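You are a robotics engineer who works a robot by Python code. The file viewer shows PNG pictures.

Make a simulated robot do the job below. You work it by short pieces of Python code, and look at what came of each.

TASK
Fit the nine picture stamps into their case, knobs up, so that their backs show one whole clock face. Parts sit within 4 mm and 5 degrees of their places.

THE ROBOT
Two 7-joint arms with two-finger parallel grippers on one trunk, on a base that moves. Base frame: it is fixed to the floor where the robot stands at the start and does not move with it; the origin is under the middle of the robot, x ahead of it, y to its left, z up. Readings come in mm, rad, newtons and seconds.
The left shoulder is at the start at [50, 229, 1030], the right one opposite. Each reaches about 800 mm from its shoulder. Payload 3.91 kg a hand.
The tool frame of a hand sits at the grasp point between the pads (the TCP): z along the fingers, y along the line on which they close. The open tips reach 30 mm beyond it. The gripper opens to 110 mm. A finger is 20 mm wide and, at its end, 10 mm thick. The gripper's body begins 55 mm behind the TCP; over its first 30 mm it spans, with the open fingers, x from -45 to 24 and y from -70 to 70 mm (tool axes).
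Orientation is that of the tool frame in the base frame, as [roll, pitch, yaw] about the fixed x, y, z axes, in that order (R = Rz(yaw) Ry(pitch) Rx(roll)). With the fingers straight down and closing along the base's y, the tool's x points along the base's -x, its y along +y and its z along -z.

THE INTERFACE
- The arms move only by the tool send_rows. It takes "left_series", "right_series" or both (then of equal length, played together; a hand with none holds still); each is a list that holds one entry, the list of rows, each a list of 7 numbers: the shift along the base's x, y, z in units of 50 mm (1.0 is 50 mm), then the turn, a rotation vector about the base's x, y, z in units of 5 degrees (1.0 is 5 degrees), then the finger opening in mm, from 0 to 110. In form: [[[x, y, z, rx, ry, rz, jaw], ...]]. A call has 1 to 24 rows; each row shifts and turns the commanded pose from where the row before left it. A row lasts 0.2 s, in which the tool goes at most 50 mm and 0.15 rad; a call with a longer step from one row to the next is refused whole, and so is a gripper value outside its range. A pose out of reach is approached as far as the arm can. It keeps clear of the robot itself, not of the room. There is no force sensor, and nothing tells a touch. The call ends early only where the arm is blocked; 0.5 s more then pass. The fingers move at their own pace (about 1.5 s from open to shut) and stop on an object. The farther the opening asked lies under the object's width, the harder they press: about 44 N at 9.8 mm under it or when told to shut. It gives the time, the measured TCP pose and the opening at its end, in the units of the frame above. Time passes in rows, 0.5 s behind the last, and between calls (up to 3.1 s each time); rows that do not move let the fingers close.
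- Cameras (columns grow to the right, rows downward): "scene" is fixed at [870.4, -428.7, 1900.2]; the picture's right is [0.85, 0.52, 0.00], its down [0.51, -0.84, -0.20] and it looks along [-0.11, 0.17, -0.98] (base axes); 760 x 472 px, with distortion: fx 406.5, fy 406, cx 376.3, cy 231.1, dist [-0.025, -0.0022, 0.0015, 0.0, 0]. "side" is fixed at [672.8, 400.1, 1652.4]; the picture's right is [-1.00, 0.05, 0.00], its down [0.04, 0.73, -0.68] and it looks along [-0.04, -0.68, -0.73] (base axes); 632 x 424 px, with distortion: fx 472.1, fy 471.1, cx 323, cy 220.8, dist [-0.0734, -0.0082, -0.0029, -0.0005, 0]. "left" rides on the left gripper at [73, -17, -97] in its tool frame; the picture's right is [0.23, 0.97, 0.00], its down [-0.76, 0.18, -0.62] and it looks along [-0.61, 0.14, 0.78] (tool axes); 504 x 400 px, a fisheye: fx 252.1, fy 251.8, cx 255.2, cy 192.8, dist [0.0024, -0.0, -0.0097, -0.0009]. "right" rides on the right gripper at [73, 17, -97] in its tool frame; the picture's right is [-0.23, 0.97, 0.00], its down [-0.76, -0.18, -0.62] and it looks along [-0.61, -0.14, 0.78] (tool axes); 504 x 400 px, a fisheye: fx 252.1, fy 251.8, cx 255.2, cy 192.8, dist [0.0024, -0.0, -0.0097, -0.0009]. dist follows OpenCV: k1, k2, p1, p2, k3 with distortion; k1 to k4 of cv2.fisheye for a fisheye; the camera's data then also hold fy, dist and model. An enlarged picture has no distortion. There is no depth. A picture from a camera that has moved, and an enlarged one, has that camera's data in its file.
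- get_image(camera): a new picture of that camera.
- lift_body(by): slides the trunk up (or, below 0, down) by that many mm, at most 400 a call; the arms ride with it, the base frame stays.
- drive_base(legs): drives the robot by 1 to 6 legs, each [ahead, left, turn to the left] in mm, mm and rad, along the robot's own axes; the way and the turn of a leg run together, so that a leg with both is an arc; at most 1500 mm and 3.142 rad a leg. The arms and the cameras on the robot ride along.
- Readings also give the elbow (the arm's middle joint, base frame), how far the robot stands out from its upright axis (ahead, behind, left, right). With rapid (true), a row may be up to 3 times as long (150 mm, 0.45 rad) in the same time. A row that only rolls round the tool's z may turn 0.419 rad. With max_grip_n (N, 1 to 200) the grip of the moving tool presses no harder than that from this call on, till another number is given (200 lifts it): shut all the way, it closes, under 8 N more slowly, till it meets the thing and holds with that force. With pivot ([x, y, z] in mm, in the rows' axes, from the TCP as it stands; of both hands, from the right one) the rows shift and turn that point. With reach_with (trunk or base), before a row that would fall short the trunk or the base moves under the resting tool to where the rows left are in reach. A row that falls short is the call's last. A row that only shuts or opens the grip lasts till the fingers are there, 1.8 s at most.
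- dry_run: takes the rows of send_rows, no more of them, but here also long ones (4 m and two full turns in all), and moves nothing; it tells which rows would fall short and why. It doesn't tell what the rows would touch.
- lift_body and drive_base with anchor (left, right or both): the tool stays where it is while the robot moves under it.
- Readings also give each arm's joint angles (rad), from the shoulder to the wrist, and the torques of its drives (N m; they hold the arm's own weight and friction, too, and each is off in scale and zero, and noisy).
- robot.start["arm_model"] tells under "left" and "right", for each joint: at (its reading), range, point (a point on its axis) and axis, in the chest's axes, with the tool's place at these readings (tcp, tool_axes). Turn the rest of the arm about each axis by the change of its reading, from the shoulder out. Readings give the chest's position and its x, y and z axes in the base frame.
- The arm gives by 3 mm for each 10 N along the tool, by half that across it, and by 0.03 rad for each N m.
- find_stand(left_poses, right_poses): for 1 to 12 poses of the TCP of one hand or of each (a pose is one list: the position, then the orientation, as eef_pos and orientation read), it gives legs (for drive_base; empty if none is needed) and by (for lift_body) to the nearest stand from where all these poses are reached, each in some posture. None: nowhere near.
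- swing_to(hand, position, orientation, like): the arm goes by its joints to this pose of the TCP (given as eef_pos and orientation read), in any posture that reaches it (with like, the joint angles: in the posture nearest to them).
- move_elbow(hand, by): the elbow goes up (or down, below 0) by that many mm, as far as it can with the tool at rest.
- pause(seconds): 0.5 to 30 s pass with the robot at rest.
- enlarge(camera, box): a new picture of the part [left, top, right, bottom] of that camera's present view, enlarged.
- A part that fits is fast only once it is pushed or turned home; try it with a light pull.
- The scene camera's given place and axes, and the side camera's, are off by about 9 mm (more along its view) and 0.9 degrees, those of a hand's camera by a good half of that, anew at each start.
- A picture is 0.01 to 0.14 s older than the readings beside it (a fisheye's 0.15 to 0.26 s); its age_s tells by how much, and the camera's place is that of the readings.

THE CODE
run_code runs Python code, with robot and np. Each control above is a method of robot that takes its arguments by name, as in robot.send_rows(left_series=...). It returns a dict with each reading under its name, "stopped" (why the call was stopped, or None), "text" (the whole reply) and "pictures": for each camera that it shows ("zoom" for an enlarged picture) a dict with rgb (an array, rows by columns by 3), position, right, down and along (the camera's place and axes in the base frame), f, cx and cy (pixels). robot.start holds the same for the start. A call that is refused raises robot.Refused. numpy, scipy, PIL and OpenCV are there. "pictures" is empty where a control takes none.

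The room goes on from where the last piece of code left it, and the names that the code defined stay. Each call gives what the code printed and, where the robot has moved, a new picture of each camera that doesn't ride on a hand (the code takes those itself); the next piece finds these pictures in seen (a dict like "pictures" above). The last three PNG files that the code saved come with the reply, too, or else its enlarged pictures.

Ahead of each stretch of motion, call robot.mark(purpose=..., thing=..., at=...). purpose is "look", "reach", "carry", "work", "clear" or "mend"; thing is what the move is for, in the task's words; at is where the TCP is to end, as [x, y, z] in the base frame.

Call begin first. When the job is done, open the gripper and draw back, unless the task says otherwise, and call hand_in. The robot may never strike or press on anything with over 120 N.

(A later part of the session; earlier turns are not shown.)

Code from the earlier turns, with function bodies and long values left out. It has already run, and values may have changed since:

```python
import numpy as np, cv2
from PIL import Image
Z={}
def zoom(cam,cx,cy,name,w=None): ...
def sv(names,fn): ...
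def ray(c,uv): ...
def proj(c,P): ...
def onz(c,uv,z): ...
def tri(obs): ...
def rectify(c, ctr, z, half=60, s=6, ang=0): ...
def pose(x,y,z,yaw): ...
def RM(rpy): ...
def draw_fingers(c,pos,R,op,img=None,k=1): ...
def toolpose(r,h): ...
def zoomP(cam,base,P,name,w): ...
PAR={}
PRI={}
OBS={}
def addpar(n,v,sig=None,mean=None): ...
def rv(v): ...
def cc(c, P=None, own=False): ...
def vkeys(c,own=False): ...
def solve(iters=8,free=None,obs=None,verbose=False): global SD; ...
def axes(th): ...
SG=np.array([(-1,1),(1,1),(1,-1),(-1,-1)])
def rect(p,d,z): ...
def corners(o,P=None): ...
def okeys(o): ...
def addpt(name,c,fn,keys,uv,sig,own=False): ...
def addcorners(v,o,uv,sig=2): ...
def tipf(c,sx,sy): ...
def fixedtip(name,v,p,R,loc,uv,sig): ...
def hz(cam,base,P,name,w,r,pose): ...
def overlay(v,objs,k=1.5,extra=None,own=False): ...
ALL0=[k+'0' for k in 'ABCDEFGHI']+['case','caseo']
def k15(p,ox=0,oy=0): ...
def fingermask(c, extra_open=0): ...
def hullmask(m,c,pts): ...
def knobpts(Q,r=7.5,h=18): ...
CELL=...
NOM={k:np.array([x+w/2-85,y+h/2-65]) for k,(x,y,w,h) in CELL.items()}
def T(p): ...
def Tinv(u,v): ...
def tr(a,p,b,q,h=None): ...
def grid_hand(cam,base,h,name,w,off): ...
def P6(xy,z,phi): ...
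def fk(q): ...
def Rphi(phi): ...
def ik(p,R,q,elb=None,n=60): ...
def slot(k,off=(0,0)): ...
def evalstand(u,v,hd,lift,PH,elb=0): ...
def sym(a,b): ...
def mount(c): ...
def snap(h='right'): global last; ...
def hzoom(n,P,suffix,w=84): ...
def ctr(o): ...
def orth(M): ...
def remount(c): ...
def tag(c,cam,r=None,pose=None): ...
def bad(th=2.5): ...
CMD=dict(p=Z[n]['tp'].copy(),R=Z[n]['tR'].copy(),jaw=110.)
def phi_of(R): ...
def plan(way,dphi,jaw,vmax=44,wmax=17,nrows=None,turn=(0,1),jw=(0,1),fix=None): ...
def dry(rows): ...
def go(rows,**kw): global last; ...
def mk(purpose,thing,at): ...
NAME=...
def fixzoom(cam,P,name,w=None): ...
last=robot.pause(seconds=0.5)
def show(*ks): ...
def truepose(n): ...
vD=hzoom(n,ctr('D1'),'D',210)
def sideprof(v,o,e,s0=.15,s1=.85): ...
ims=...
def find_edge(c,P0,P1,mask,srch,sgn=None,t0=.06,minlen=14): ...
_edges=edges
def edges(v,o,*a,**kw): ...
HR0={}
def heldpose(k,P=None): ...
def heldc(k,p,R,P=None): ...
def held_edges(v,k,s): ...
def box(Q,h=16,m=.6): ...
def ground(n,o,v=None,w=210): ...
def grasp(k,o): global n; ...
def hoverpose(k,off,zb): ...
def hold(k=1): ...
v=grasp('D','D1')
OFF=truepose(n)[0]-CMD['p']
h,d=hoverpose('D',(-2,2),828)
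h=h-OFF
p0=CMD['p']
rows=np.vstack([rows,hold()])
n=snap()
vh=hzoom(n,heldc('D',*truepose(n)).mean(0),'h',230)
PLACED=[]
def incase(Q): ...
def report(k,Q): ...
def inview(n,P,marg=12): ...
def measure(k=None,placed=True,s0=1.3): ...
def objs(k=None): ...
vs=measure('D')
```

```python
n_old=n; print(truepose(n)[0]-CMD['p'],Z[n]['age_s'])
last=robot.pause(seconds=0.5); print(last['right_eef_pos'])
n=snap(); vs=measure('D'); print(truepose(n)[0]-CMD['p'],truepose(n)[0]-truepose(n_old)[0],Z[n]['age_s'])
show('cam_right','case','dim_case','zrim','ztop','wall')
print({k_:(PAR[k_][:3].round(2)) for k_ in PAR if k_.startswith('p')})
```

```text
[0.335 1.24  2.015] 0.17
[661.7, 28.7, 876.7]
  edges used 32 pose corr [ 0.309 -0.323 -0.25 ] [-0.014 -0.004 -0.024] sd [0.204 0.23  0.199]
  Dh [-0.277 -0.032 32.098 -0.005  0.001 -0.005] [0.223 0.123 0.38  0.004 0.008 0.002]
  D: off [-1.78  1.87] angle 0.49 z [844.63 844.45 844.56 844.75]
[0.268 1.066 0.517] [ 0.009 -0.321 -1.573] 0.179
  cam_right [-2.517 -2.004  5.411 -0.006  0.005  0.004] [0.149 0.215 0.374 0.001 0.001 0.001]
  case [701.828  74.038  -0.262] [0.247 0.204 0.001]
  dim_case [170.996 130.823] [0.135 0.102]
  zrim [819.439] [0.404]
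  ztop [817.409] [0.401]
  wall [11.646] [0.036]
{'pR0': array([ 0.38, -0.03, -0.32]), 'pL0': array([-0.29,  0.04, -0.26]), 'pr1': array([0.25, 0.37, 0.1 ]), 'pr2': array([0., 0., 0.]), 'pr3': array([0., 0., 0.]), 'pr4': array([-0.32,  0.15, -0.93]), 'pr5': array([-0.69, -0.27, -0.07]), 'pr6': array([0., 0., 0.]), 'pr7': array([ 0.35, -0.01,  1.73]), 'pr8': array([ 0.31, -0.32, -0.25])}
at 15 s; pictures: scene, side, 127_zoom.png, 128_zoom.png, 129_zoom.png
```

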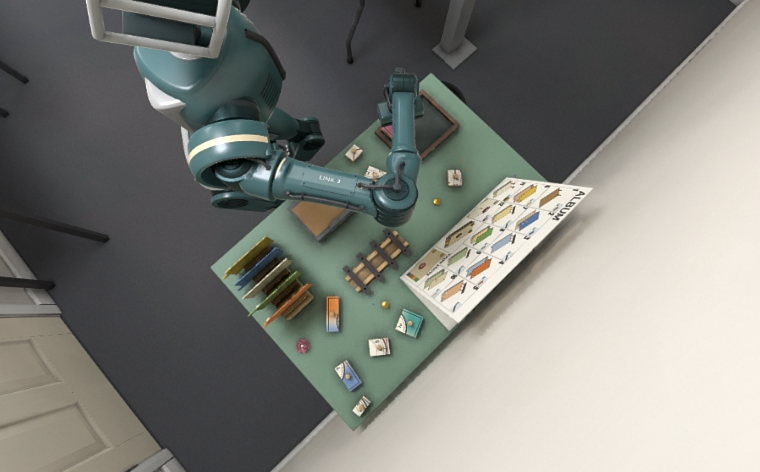

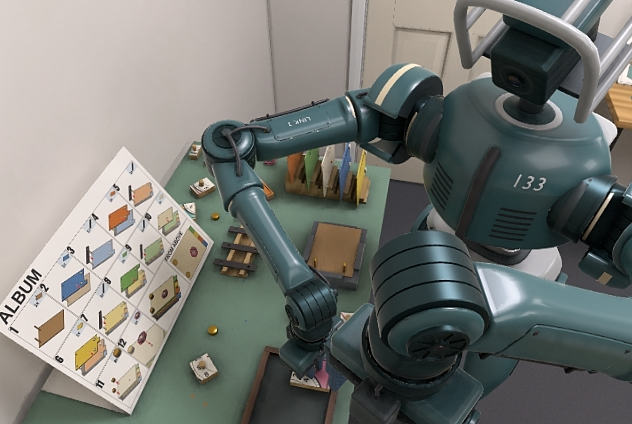

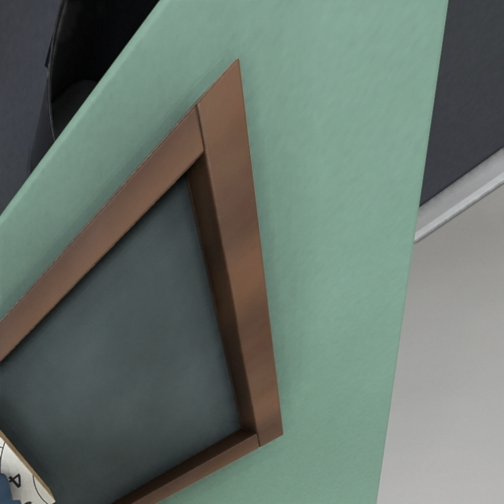

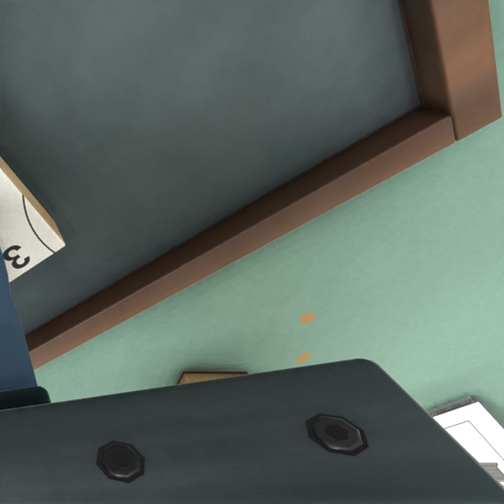

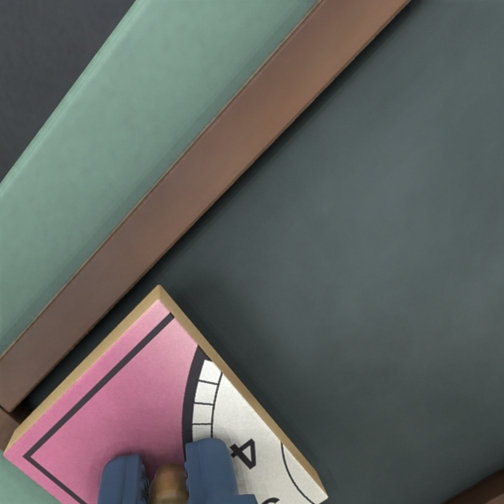

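```python
for p_ in('pr7','pr5'): PRI[p_]=(np.zeros(6),np.array([1,1,3,.002,.002,.002]))
solve(3)
def insert(k,off,app=(0,0),press=.25,extra_hold=2):
    """from the measured hover: down at slot+off+app, the last 3 mm onto slot+off"""
    zf=PAR['ztop'][0]+PAR['floor'][0]-16
    p,R=truepose(n); h,d=hoverpose(k,np.array(off,float),zf-press); h1,_=hoverpose(k,np.array(off)+app,zf+3.5)
    D1=h1-p; D2=h-h1
    with np.printoptions(precision=2): print('  correction',D1,D2,'yaw',round(d,2))
    fz=np.array([.08,.22,.27,.25,.18]); fx=np.array([.75,.25,0,0,0])
    rows=[[D1[0]*a/50,D1[1]*a/50,D1[2]*b/50,0,0,d*a/5,CMD['jaw']] for a,b in zip(fx,fz)]
    rows+=[[D2[0]*a/50,D2[1]*a/50,D2[2]*b/50,0,0,0,CMD['jaw']] for a,b in((.65,.5),(.35,.5))]
    return go(rows+hold(extra_hold))
insert('D',(.35,-.35),(-1.8,1.8))
n=snap(); vs=measure('D'); print(truepose(n)[0]-CMD['p'])
sv([overlay(v,objs('D')) for v in vs[:2]],'a.png')
```

```text
correction [ -0.51  -0.22 -15.66] [-2.21 -1.27 -3.75] yaw -0.5
t 17.1 tcp [658.6  27.1 857.9] minus cmd [0.1  0.83 1.13] rot err [0.07 0.08 0.27] phi -44.8 open 10.9 
  q [  88.   29. -107.  104.  -96.   73.  -15.] elbow [433. 269.] 1137.0 chest z 1152.6 tq [11.86, 0.24, 4.36, 0.73, 0.03, -0.2, 0.04]
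  edges used 32 pose corr [-0.285  0.064  0.848] [-0.015  0.003  0.028] sd [0.205 0.229 0.211]
  Dh [-0.315 -0.07  32.156 -0.006  0.002 -0.005] [0.221 0.12  0.378 0.004 0.007 0.002]
  D: off [ 0.4  -0.87] angle -0.03 z [827.04 826.7  826.82 827.16]
[-0.166  1.056  2.316]
at 17 s; pictures: scene, side, a.png
```

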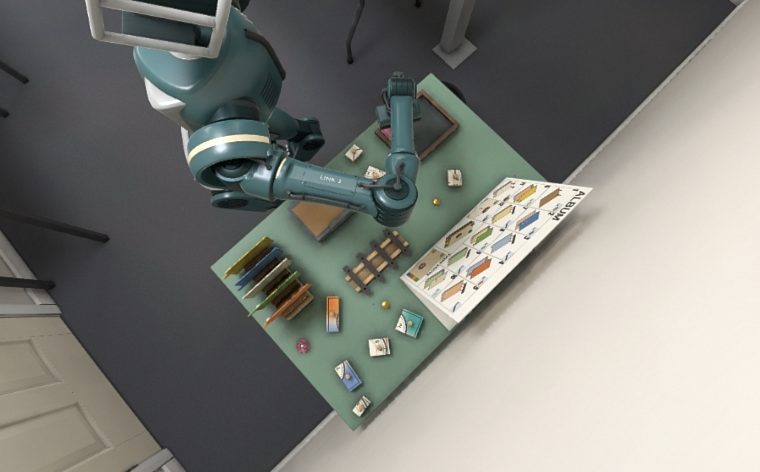

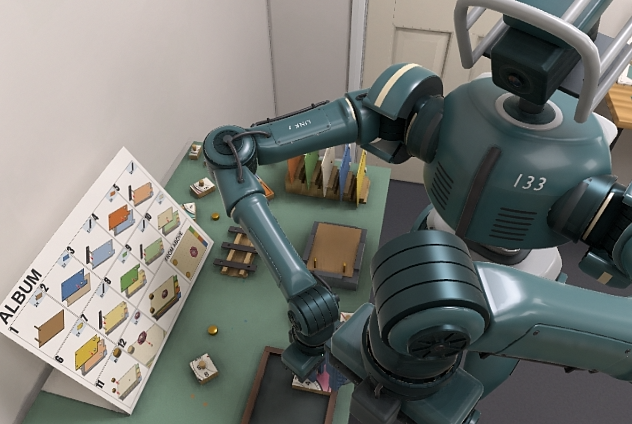

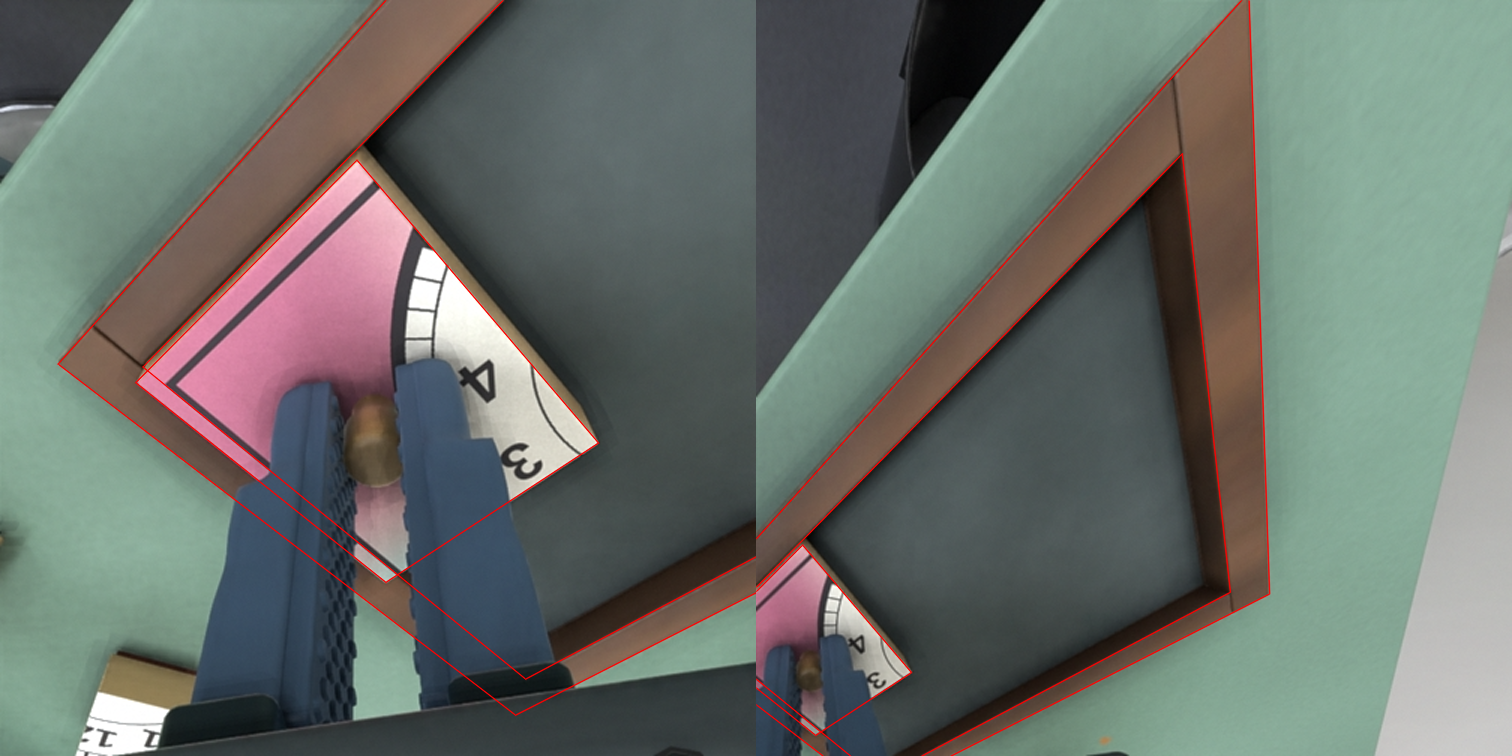

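```python
addpar('floor',9.4,.5)
def release(k,lift=0):
    global n
    Q=heldc(k,*truepose(n)); c=Q.mean(0); u=Q[0]+Q[1]-Q[2]-Q[3]
    addpar(k+'p',[c[0],c[1],np.arctan2(u[1],u[0])],[1,1,.02]); PLACED.append(k)
    mk('clear',NAME[k],CMD['p']+[0,0,50])
    go(([[0,0,lift/50,0,0,0,0]] if lift else [])+[[0,0,0,0,0,0,26]])
    n=snap(); vs=measure(None,s0=.9)
    for j in PLACED: report(j,corners(j+'p'))
    return vs
def U(u,v,z): return np.r_[Tinv(u,v),z]
def tohover(k,o,phi,via,hz_=42,pre=None):
    global n,OFF
    g=np.r_[PAR[o][:2],PAR['ztop'][0]+33]-OFF; p0=CMD['p']
    rows=plan([p0,p0+[0,0,32]]+via+[g+[0,0,hz_+22]+(0 if pre is None else pre),g+[0,0,hz_]],phi-CMD['phi'],26,wmax=8.3,turn=(.06,.9))
    t=dry(rows[:24]); print(len(rows),t); assert t.startswith('every')
    mk('reach',NAME[k],g); go(np.vstack([rows,hold(1)]))
    n=snap(); PRI[Z[n]['pose']]=(np.zeros(6),np.array([.7,.7,2,.001,.001,.001]))
    v=hzoom(n,ctr(o),o,200); Z['t_full']=dict(rgb=cv2.resize(Z[n]['rgb'],None,fx=1.5,fy=1.5)); return v
vs=release('D',1.3); show('floor')
OFF=np.array([.3,1.,.4])
Z['t1']=Z[overlay(vs[0],objs())]
v=tohover('H','H0',-60,[U(330,165,945),U(600,350,960)],pre=np.array([-12,18,0]))
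sv(['t1',overlay(v,ALL0),'t_full'],'a.png')
```

```text
t 18.0 tcp [658.7  26.6 857.4] minus cmd [ 0.2   0.33 -0.67] rot err [ 0.02  0.12 -0.19] phi -44.8 open 25.7 
  q [  88.   29. -107.  104.  -96.   73.  -14.] elbow [434. 267.] 1135.0 chest z 1152.5 tq [13.11, 0.68, 5.51, 1.0, -0.03, -0.18, 0.06]
  edges used 46 pose corr [-0.203  0.294  0.398] [ 0.001 -0.017 -0.004] sd [0.184 0.203 0.19 ]
  D: off [ 0.31 -0.84] angle -0.09 z [827.02 827.02 827.02 827.02]
  floor [9.486] [0.183]
20 every row is in reach
t 22.6 tcp [ 895.5 -607.3  892.1] minus cmd [ 0.98  1.31 -0.03] rot err [-0.1   0.03 -0.19] phi -60.0 open 25.7 
  q [ 105.  120. -106.   81.  -97.   86. -113.] elbow [860. 181.] 1105.2 chest z 1147.8 tq [-1.63, -3.04, 5.57, 0.56, 0.04, -0.16, 0.02]
at 23 s; pictures: scene, side, a.png
```

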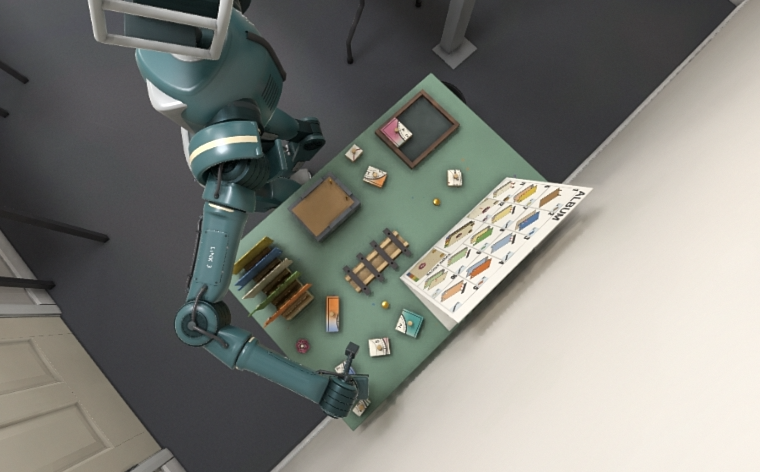

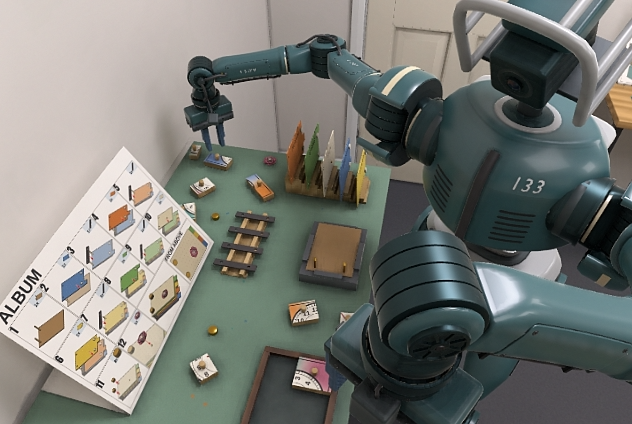

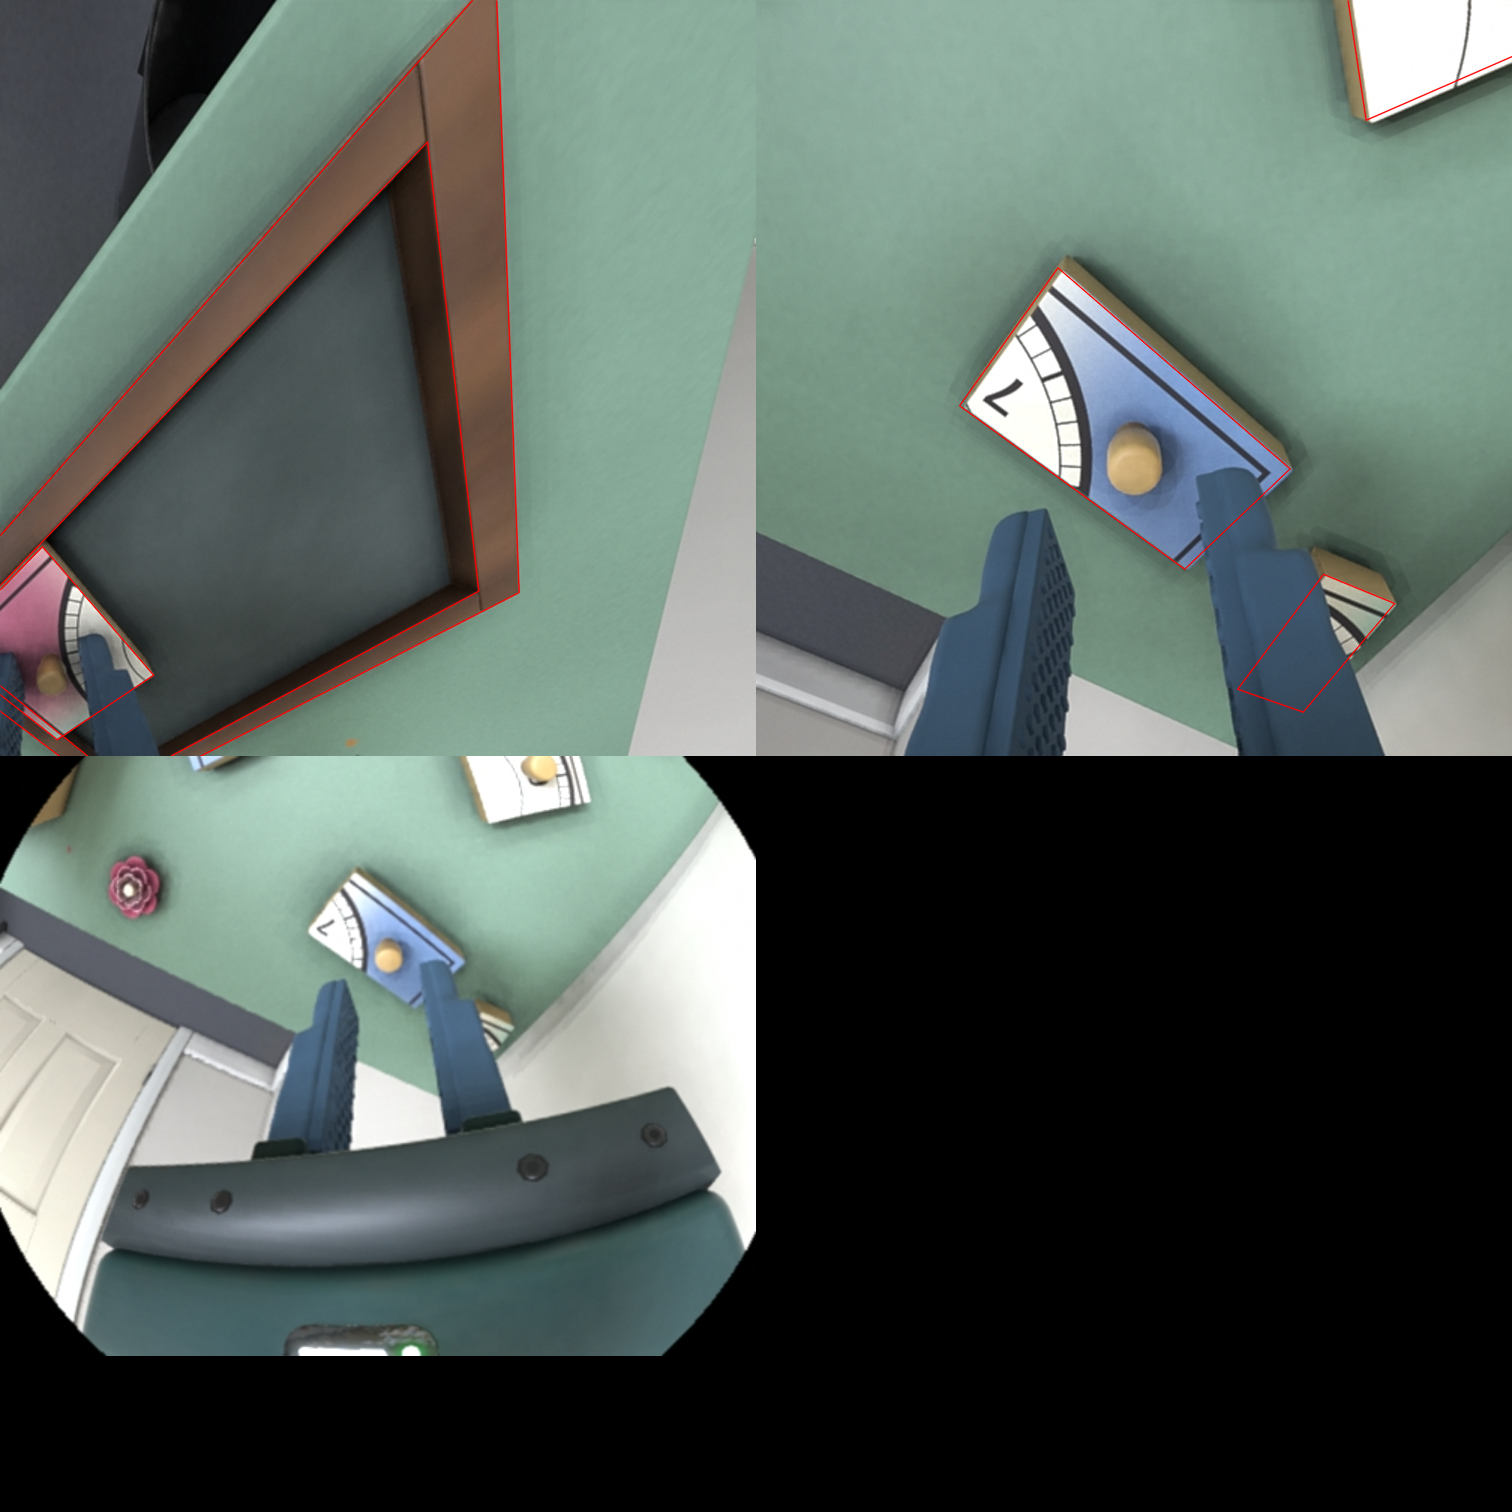

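```python
def descend(k,o,v):
    global n
    ground(n,o,v); p,R=truepose(n); show(o); print('  off',p-CMD['p'])
    D=np.r_[PAR[o][:2]-p[:2],PAR['ztop'][0]+33-OFF[2]-CMD['p'][2]]; assert np.hypot(*D[:2])<6
    go([[D[0]*a/50,D[1]*a/50,D[2]*b/50,0,0,0,26] for a,b in((.6,.22),(.4,.38),(0,.28),(0,.12))])
def carry(k,via,off,zb=832.5,wrap=0,first=(0,0,32),turn=(.1,.9)):
    global n
    h,d=hoverpose(k,np.array(off,float),zb); d+=wrap; h=h-OFF; p0=CMD['p']
    rows=plan([p0,p0+first]+via+[h+[0,0,24],h],d,0,vmax=42,wmax=8.3,turn=turn)
    t=dry(rows[:24]); print(len(rows),'turn',round(d,1),t); assert t.startswith('every')
    mk('carry',NAME[k],h-[0,0,zb-811]); go(np.vstack([rows,hold(3)]))
    n=snap(); vs=measure(k); print('  true-cmd',truepose(n)[0]-CMD['p']); return vs
descend('H','H0',v); v=grasp('H','H0'); Z['t1']=Z[overlay(v,[heldc('H',*truepose(n))])]
vs=carry('H',[U(600,350,945),U(330,175,930)],(1.7,1.7),zb=829)
sv(['t1']+[overlay(v,objs('H')) for v in vs[:3]],'a.png')
```

```text
H0 [ 894.838 -607.608   -1.973] [0.067 0.066 0.002]
  off [-0.493  1.152  0.242]
t 23.9 tcp [ 896.5 -608.2  850.4] minus cmd [1.17 0.56 0.27] rot err [-0.23  0.02 -0.19] phi -60.0 open 25.7 
  q [ 109.  119. -116.   78.  -97.   79. -114.] elbow [852. 184.] 1098.4 chest z 1150.7 tq [-1.22, -3.83, 5.95, 0.68, 0.1, -0.05, -0.04]
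t 24.9 tcp [ 896.6 -608.4  850.4] minus cmd [1.27 0.36 0.27] rot err [-0.2  -0.03 -0.19] phi -60.0 open 10.7 
  q [ 109.  119. -116.   78.  -97.   79. -114.] elbow [852. 184.] 1098.4 chest z 1150.7 tq [-1.32, -4.09, 5.69, 0.83, 0.07, -0.07, 0.01]
  Hh [ 1.251 -0.048 32.715  0.    -0.001 -0.001] [0.176 0.115 0.356 0.006 0.01  0.004]
23 turn 97.9 every row is in reach
t 30.4 tcp [673.2 133.8 880.1] minus cmd [0.9  2.02 2.78] rot err [ 0.   -0.31  0.02] phi 37.9 open 10.6 
  q [  89.   12. -104.   77.  -88.   76. -109.] elbow [364. 204.] 1140.0 chest z 1150.6 tq [16.04, 0.99, 5.71, 0.07, 0.08, -0.04, 0.02]
  res e_r13c1_caseo_2 [ 3.5 -7.5]
  edges used 45 pose corr [-0.699 -0.075 -0.946] [-0.031  0.015 -0.031] sd [0.203 0.213 0.186]
  Hh [ 1.267  0.008 32.755  0.003 -0.002 -0.   ] [0.216 0.132 0.383 0.006 0.009 0.003]
  H: off [1.67 0.97] angle 0.07 z [846.43 846.4  846.19 846.22]
  true-cmd [-0.306  1.22   1.756]
at 30 s; pictures: scene, side, a.png
```

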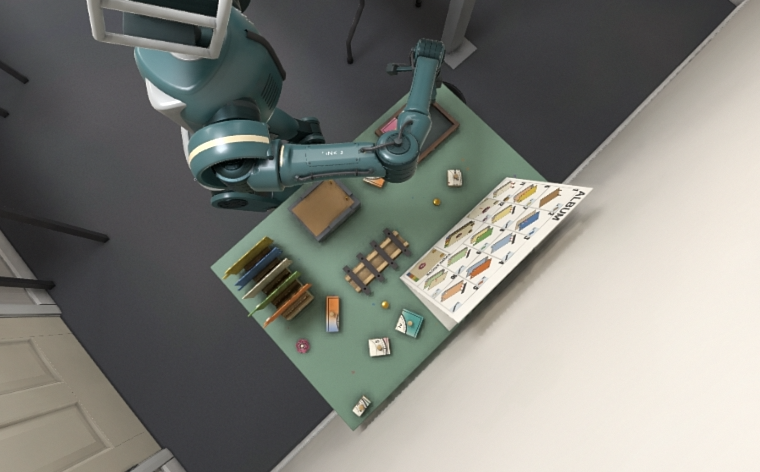

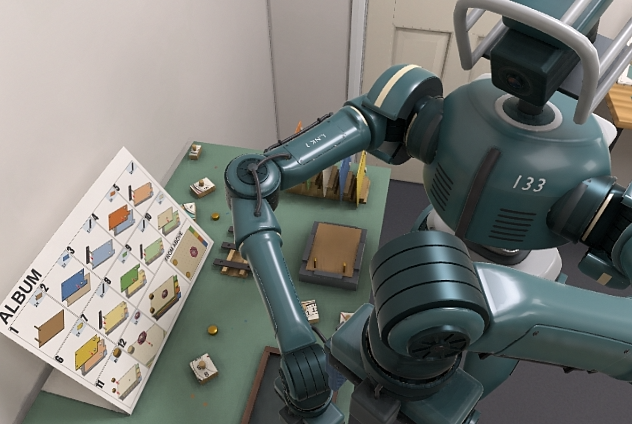

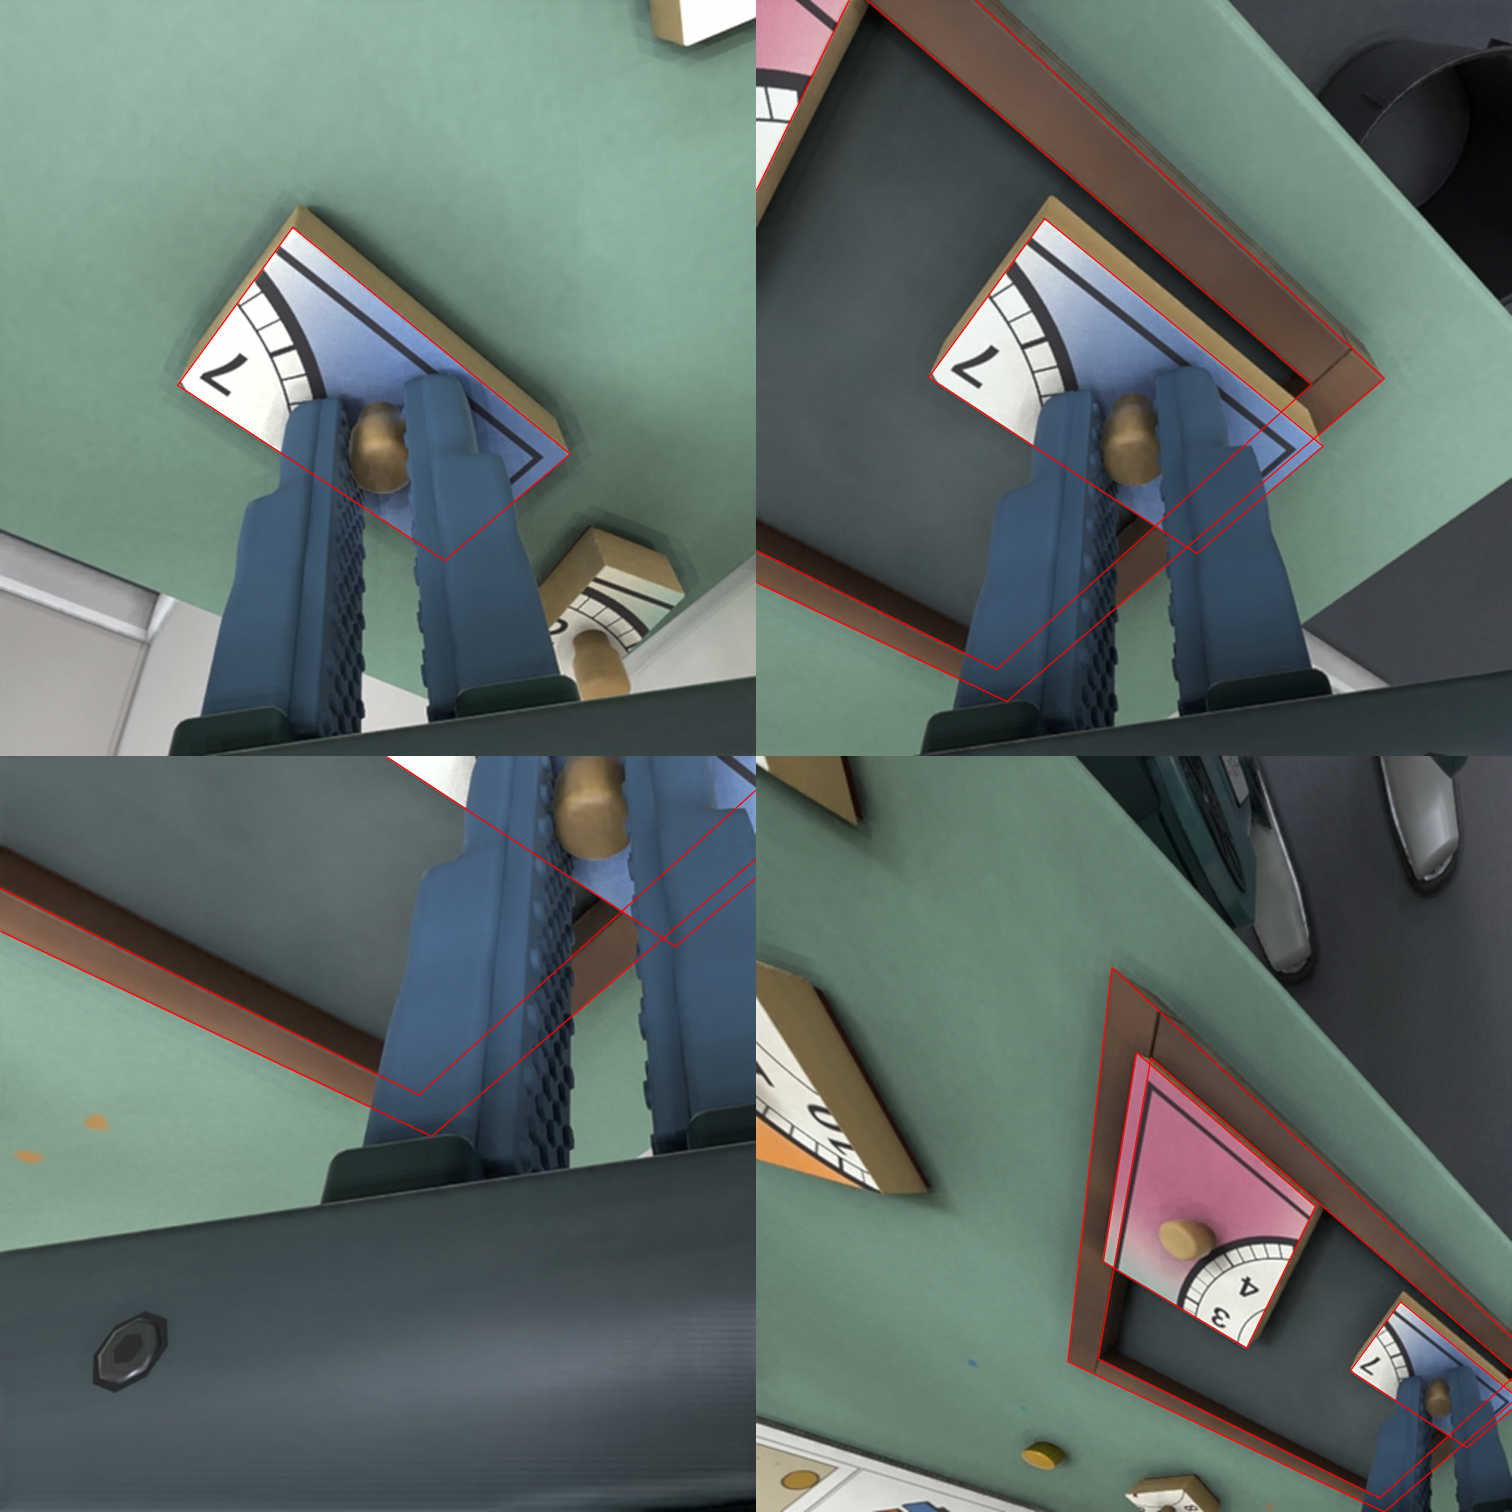

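```python
OBS.pop('e_r13c1_caseo_2',None)
insert('H',(-.4,-.4),(2,2),press=0)
n=snap(); vs=measure('H'); print(truepose(n)[0]-CMD['p'])
sv([overlay(v,objs('H')) for v in vs[:2]],'a.png')
```

```text
correction [  0.63  -0.1  -15.7 ] [-1.41  2.45 -3.5 ] yaw -0.07
t 32.3 tcp [671.7 134.4 859.2] minus cmd [0.19 0.27 1.08] rot err [ 0.   -0.31  0.09] phi 37.9 open 10.6 
  q [  87.   12. -105.   75.  -89.   75. -109.] elbow [363. 200.] 1127.2 chest z 1150.6 tq [15.24, 1.04, 5.36, 0.2, 0.04, -0.11, 0.02]
  edges used 46 pose corr [-0.041 -0.241  0.389] [-0.005 -0.002  0.011] sd [0.185 0.19  0.17 ]
  Hh [ 1.322  0.034 32.688  0.003 -0.002 -0.   ] [0.202 0.123 0.365 0.005 0.008 0.003]
  H: off [ 0.4  -0.37] angle 0.10 z [827.13 827.13 826.87 826.87]
[-0.441  0.512  1.572]
at 32 s; pictures: scene, side, a.png
```

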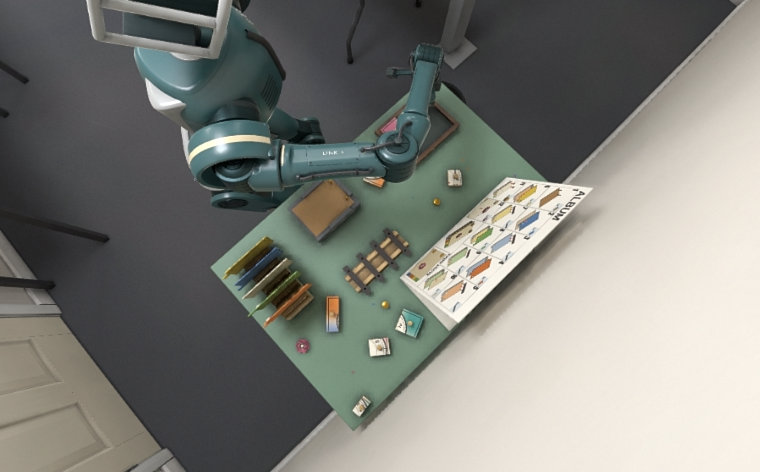

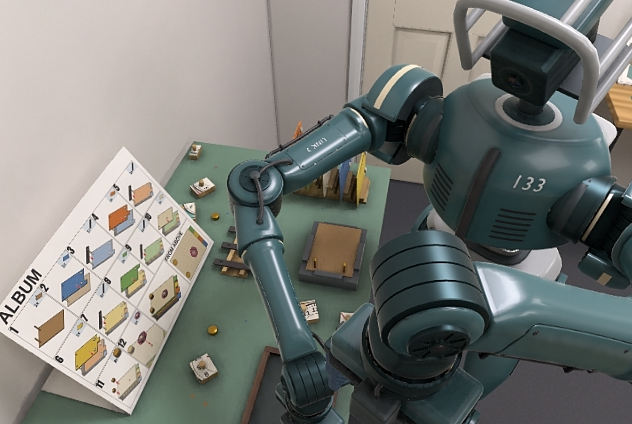

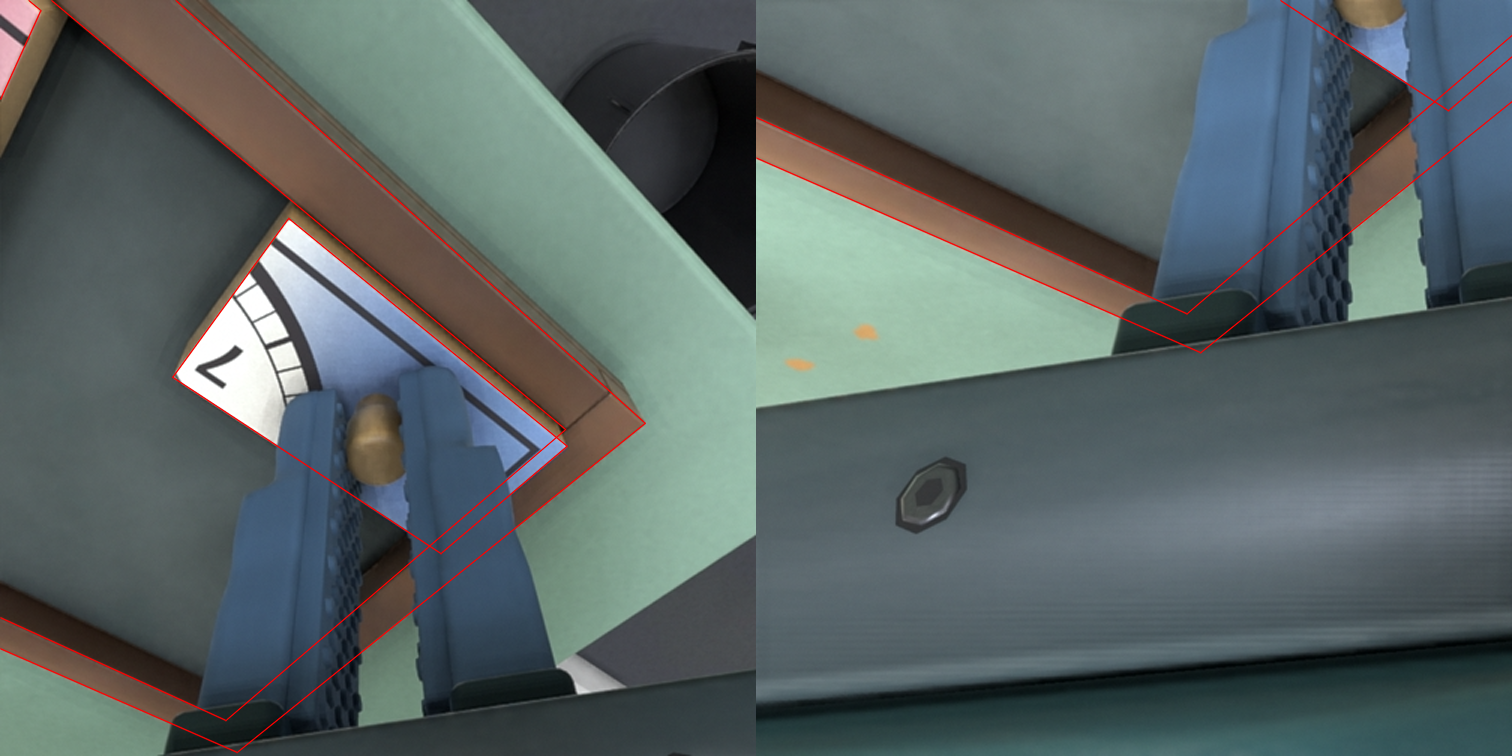

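```python
def nudge(du,dv,dz=0,dyaw=0,h=1):
    rt,up=axes(PAR['case'][2]); d=rt*du+up*dv+[0,0,dz]
    return go([[*(d/50),0,0,dyaw/5,CMD['jaw']]]+hold(h))
nudge(-1.1,-.1,.3,h=1)
vs=release('H'); Z['t1']=Z[overlay(vs[0],objs())]
# clearance of the hand from the rack's nearest page at the orange stamp
def handpts(phi,op=26):
    R=Rphi(phi); B=[((-23,-55,-112),(23,55,-55)),((-46,-18,-120),(-22,18,-72)),((58,0,-128),(98,38,-82)),((-14,-op/2-18,-55),(14,op/2+18,30))]
    return [np.array([[x,y,z] for x in np.linspace(a[0],b[0],6) for y in np.linspace(a[1],b[1],8) for z in(a[2],b[2])])@R.T for a,b in B]
from scipy.spatial import cKDTree
page=np.array([U(u,243,z) for u in np.arange(672,840,4) for z in np.arange(830,953,4)]+[U(u,v_,z) for u in np.arange(690,800,4) for v_ in(250,258,268) for z in np.arange(800,875,5)])
alb=np.array([U(u,378+149*t,800+263*t) for u in np.arange(300,503,4) for t in np.linspace(0,1,80)]+[U(u,569-42*t,800+263*t) for u in np.arange(300,503,4) for t in np.linspace(0,1,80)])
KP,KA=cKDTree(page),cKDTree(alb)
for ph in(-60,-70,-80,-90,-100): print(ph,[round(KP.query(b+np.r_[PAR['E0'][:2],850.5])[0].min()) for b in handpts(ph)])
for ph in(-35,-25,-15,-5,5): print('F',ph,[round(min(KA.query(b+np.r_[PAR['F0'][:2],z])[0].min() for z in np.arange(850,930,5))) for b in handpts(ph)])
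```

```text
t 33.1 tcp [672.1 135.6 859.1] minus cmd [0.4  0.38 0.68] rot err [-0.04 -0.34  0.03] phi 37.9 open 10.6 
  q [  87.   12. -105.   75.  -89.   75. -109.] elbow [362. 200.] 1130.3 chest z 1150.6 tq [15.64, 0.68, 5.62, 0.38, 0.1, -0.12, 0.0]
t 33.9 tcp [672.1 135.7 859.1] minus cmd [0.4  0.48 0.68] rot err [ 0.   -0.31  0.09] phi 37.9 open 26.4 
  q [  87.   12. -105.   75.  -89.   75. -109.] elbow [362. 200.] 1130.3 chest z 1150.6 tq [15.54, 0.51, 5.54, -0.04, 0.08, -0.05, 0.01]
  edges used 53 pose corr [-0.636 -0.066 -0.273] [ 0.003 -0.014  0.007] sd [0.169 0.172 0.156]
  D: off [ 0.27 -0.93] angle -0.15 z [827.13 827.13 827.13 827.13]
  H: off [-0.03 -0.77] angle -0.01 z [827.13 827.13 827.13 827.13]
-60 [25, 79, 41, 24]
-70 [22, 75, 53, 22]
-80 [21, 71, 64, 22]
-90 [22, 68, 74, 22]
-100 [24, 65, 84, 24]
F -35 [4, 54, 14, 29]
F -25 [5, 49, 25, 30]
F -15 [8, 45, 37, 32]
F -5 [5, 38, 48, 31]
F 5 [4, 31, 59, 30]
at 34 s; pictures: scene, side, 185_zoom.png, 186_zoom.png, 187_zoom.png
```

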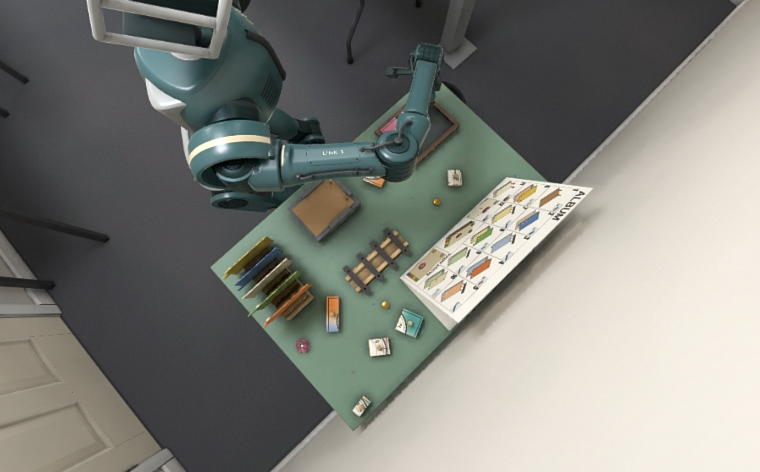

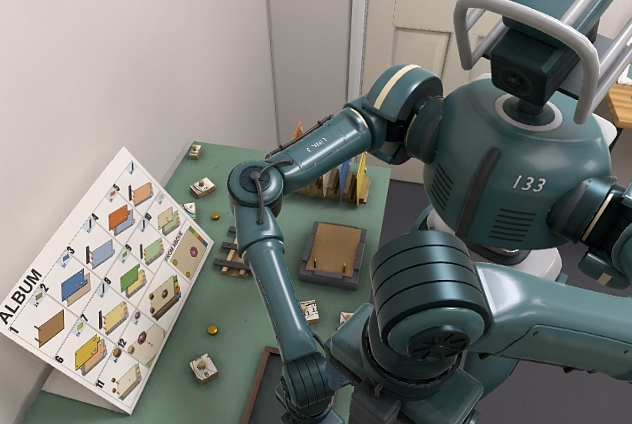

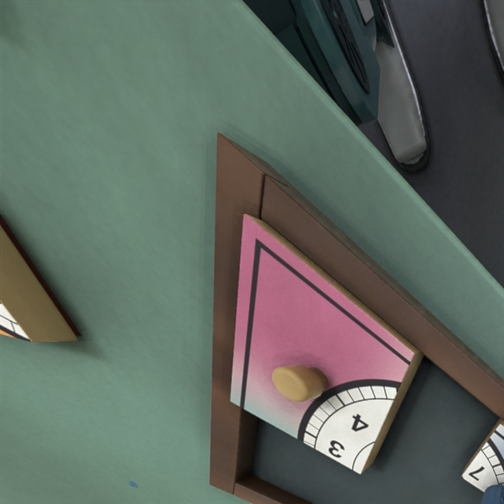

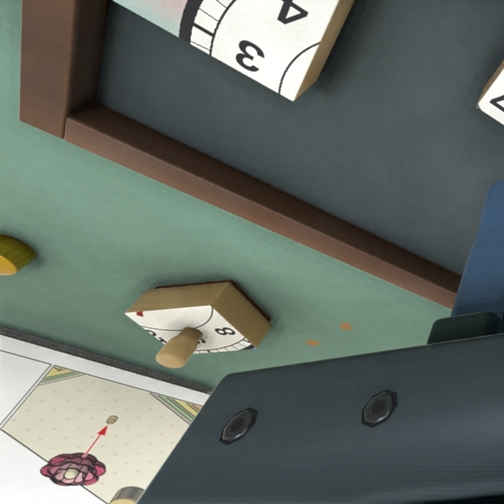

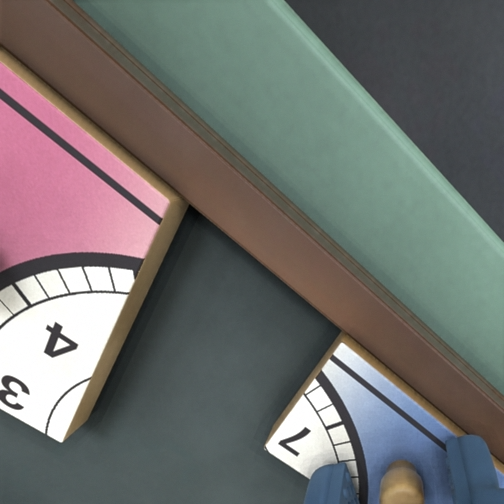

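```python
OFF=np.array([.4,.8,.5])
v=tohover('E','E0',-65,[U(300,165,945),U(580,340,960)],pre=np.array([2,14,0]))
sv([overlay(v,ALL0),'t_full'],'a.png')
```

```text
20 every row is in reach
t 38.3 tcp [ 774.9 -498.7  893.8] minus cmd [-1.83 -0.76  1.73] rot err [ 0.24 -0.14 -0.18] phi -65.0 open 26.4 
  q [ 106.  137. -108.  121. -103.   90.  -84.] elbow [897.  97.] 1091.0 chest z 1151.6 tq [-3.49, -2.53, 5.45, 1.62, 0.01, -0.05, 0.06]
at 38 s; pictures: scene, side, a.png
```

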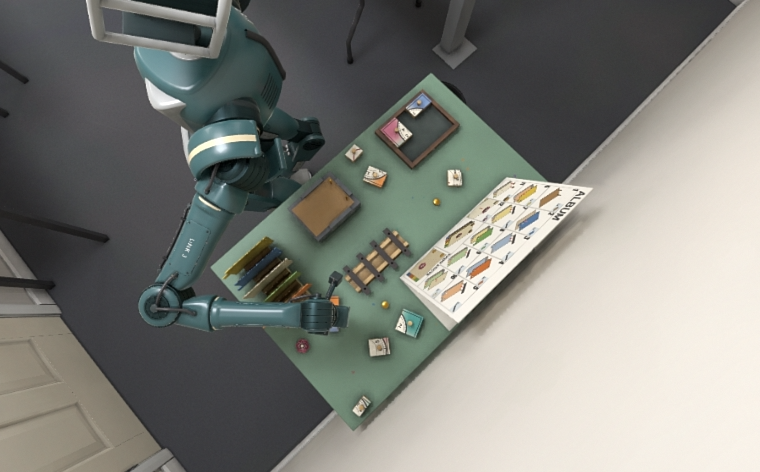

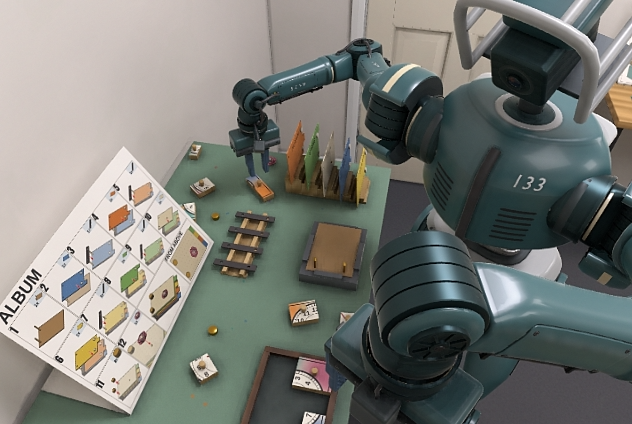

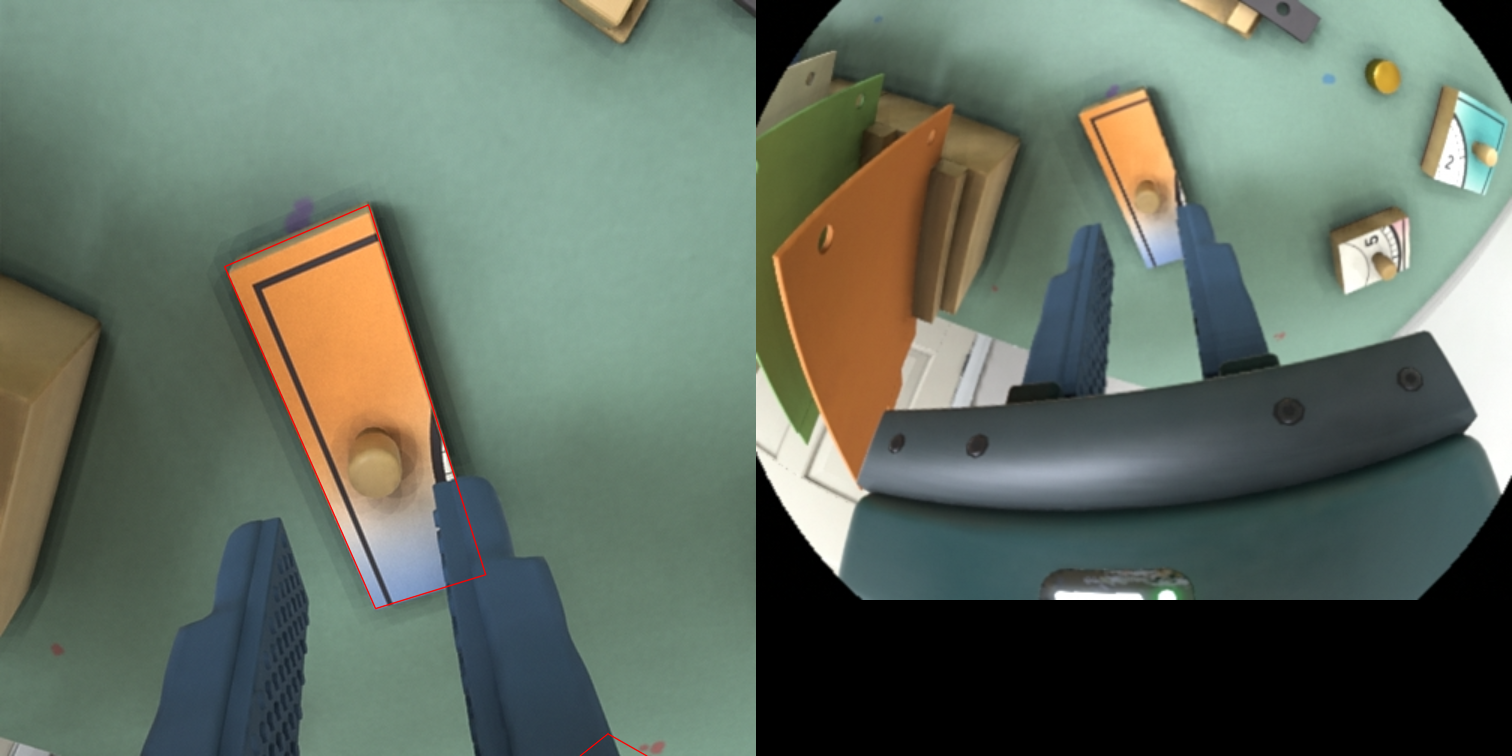

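```python
def descend(k,o,v):
    global n
    ground(n,o,v); solve(2); show(o)
    D=np.r_[PAR[o][:2],PAR['ztop'][0]+33]-OFF-CMD['p']; assert np.hypot(*D[:2])<6
    go([[D[0]*a/50,D[1]*a/50,D[2]*b/50,0,0,0,26] for a,b in((.6,.22),(.4,.38),(0,.28),(0,.12))])
descend('E','E0',v); v=grasp('E','E0'); Z['t1']=Z[overlay(v,[heldc('E',*truepose(n))])]
OFF=np.array([0,.7,1.2])
vs=carry('E',[U(590,345,940),U(320,200,930)],(1.5,-.35),zb=832,first=(5,1,34),turn=(.1,.9))
sv(['t1']+[overlay(v,objs('E')) for v in vs[:3]],'a.png')
```

```text
E0 [ 777.26  -497.459    2.131] [0.258 0.244 0.002]
t 39.5 tcp [ 778.1 -498.   850.7] minus cmd [1.24 0.26 0.75] rot err [ 0.09  0.05 -0.06] phi -65.0 open 26.4 
  q [ 104.  136. -115.  119. -106.   81.  -84.] elbow [895. 105.] 1088.9 chest z 1151.2 tq [-2.77, -2.28, 5.04, 1.45, 0.08, 0.02, 0.01]
t 40.8 tcp [ 778.2 -497.9  850.6] minus cmd [1.34 0.36 0.65] rot err [ 0.09  0.05 -0.06] phi -65.0 open 10.4 
  q [ 104.  136. -115.  119. -106.   81.  -84.] elbow [895. 105.] 1088.9 chest z 1151.2 tq [-3.0, -1.72, 5.26, 1.72, 0.05, -0.08, 0.02]
  Eh [ 0.415 -0.034 33.423  0.    -0.002 -0.002] [0.197 0.237 0.555 0.01  0.013 0.006]
24 turn -137.2 every row is in reach
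t 46.8 tcp [737.5 134.1 882.3] minus cmd [0.28 0.37 2.08] rot err [ 0.18 -0.06 -0.16] phi -202.2 open 10.4 
  q [  90.   14. -106.   68.  -84.   76.  120.] elbow [372. 211.] 1143.5 chest z 1148.3 tq [16.85, 1.0, 5.29, -0.45, 0.04, -0.05, 0.01]
  edges used 58 pose corr [-0.249  0.529 -0.089] [ 0.017 -0.     0.01 ] sd [0.249 0.203 0.153]
  Eh [ 0.486  0.053 33.06   0.002  0.005  0.002] [0.211 0.212 0.535 0.01  0.012 0.004]
  E: off [ 1.76 -1.41] angle -0.31 z [849.22 849.08 848.82 848.96]
  true-cmd [-1.002  0.583  1.859]
at 47 s; pictures: scene, side, a.png
```

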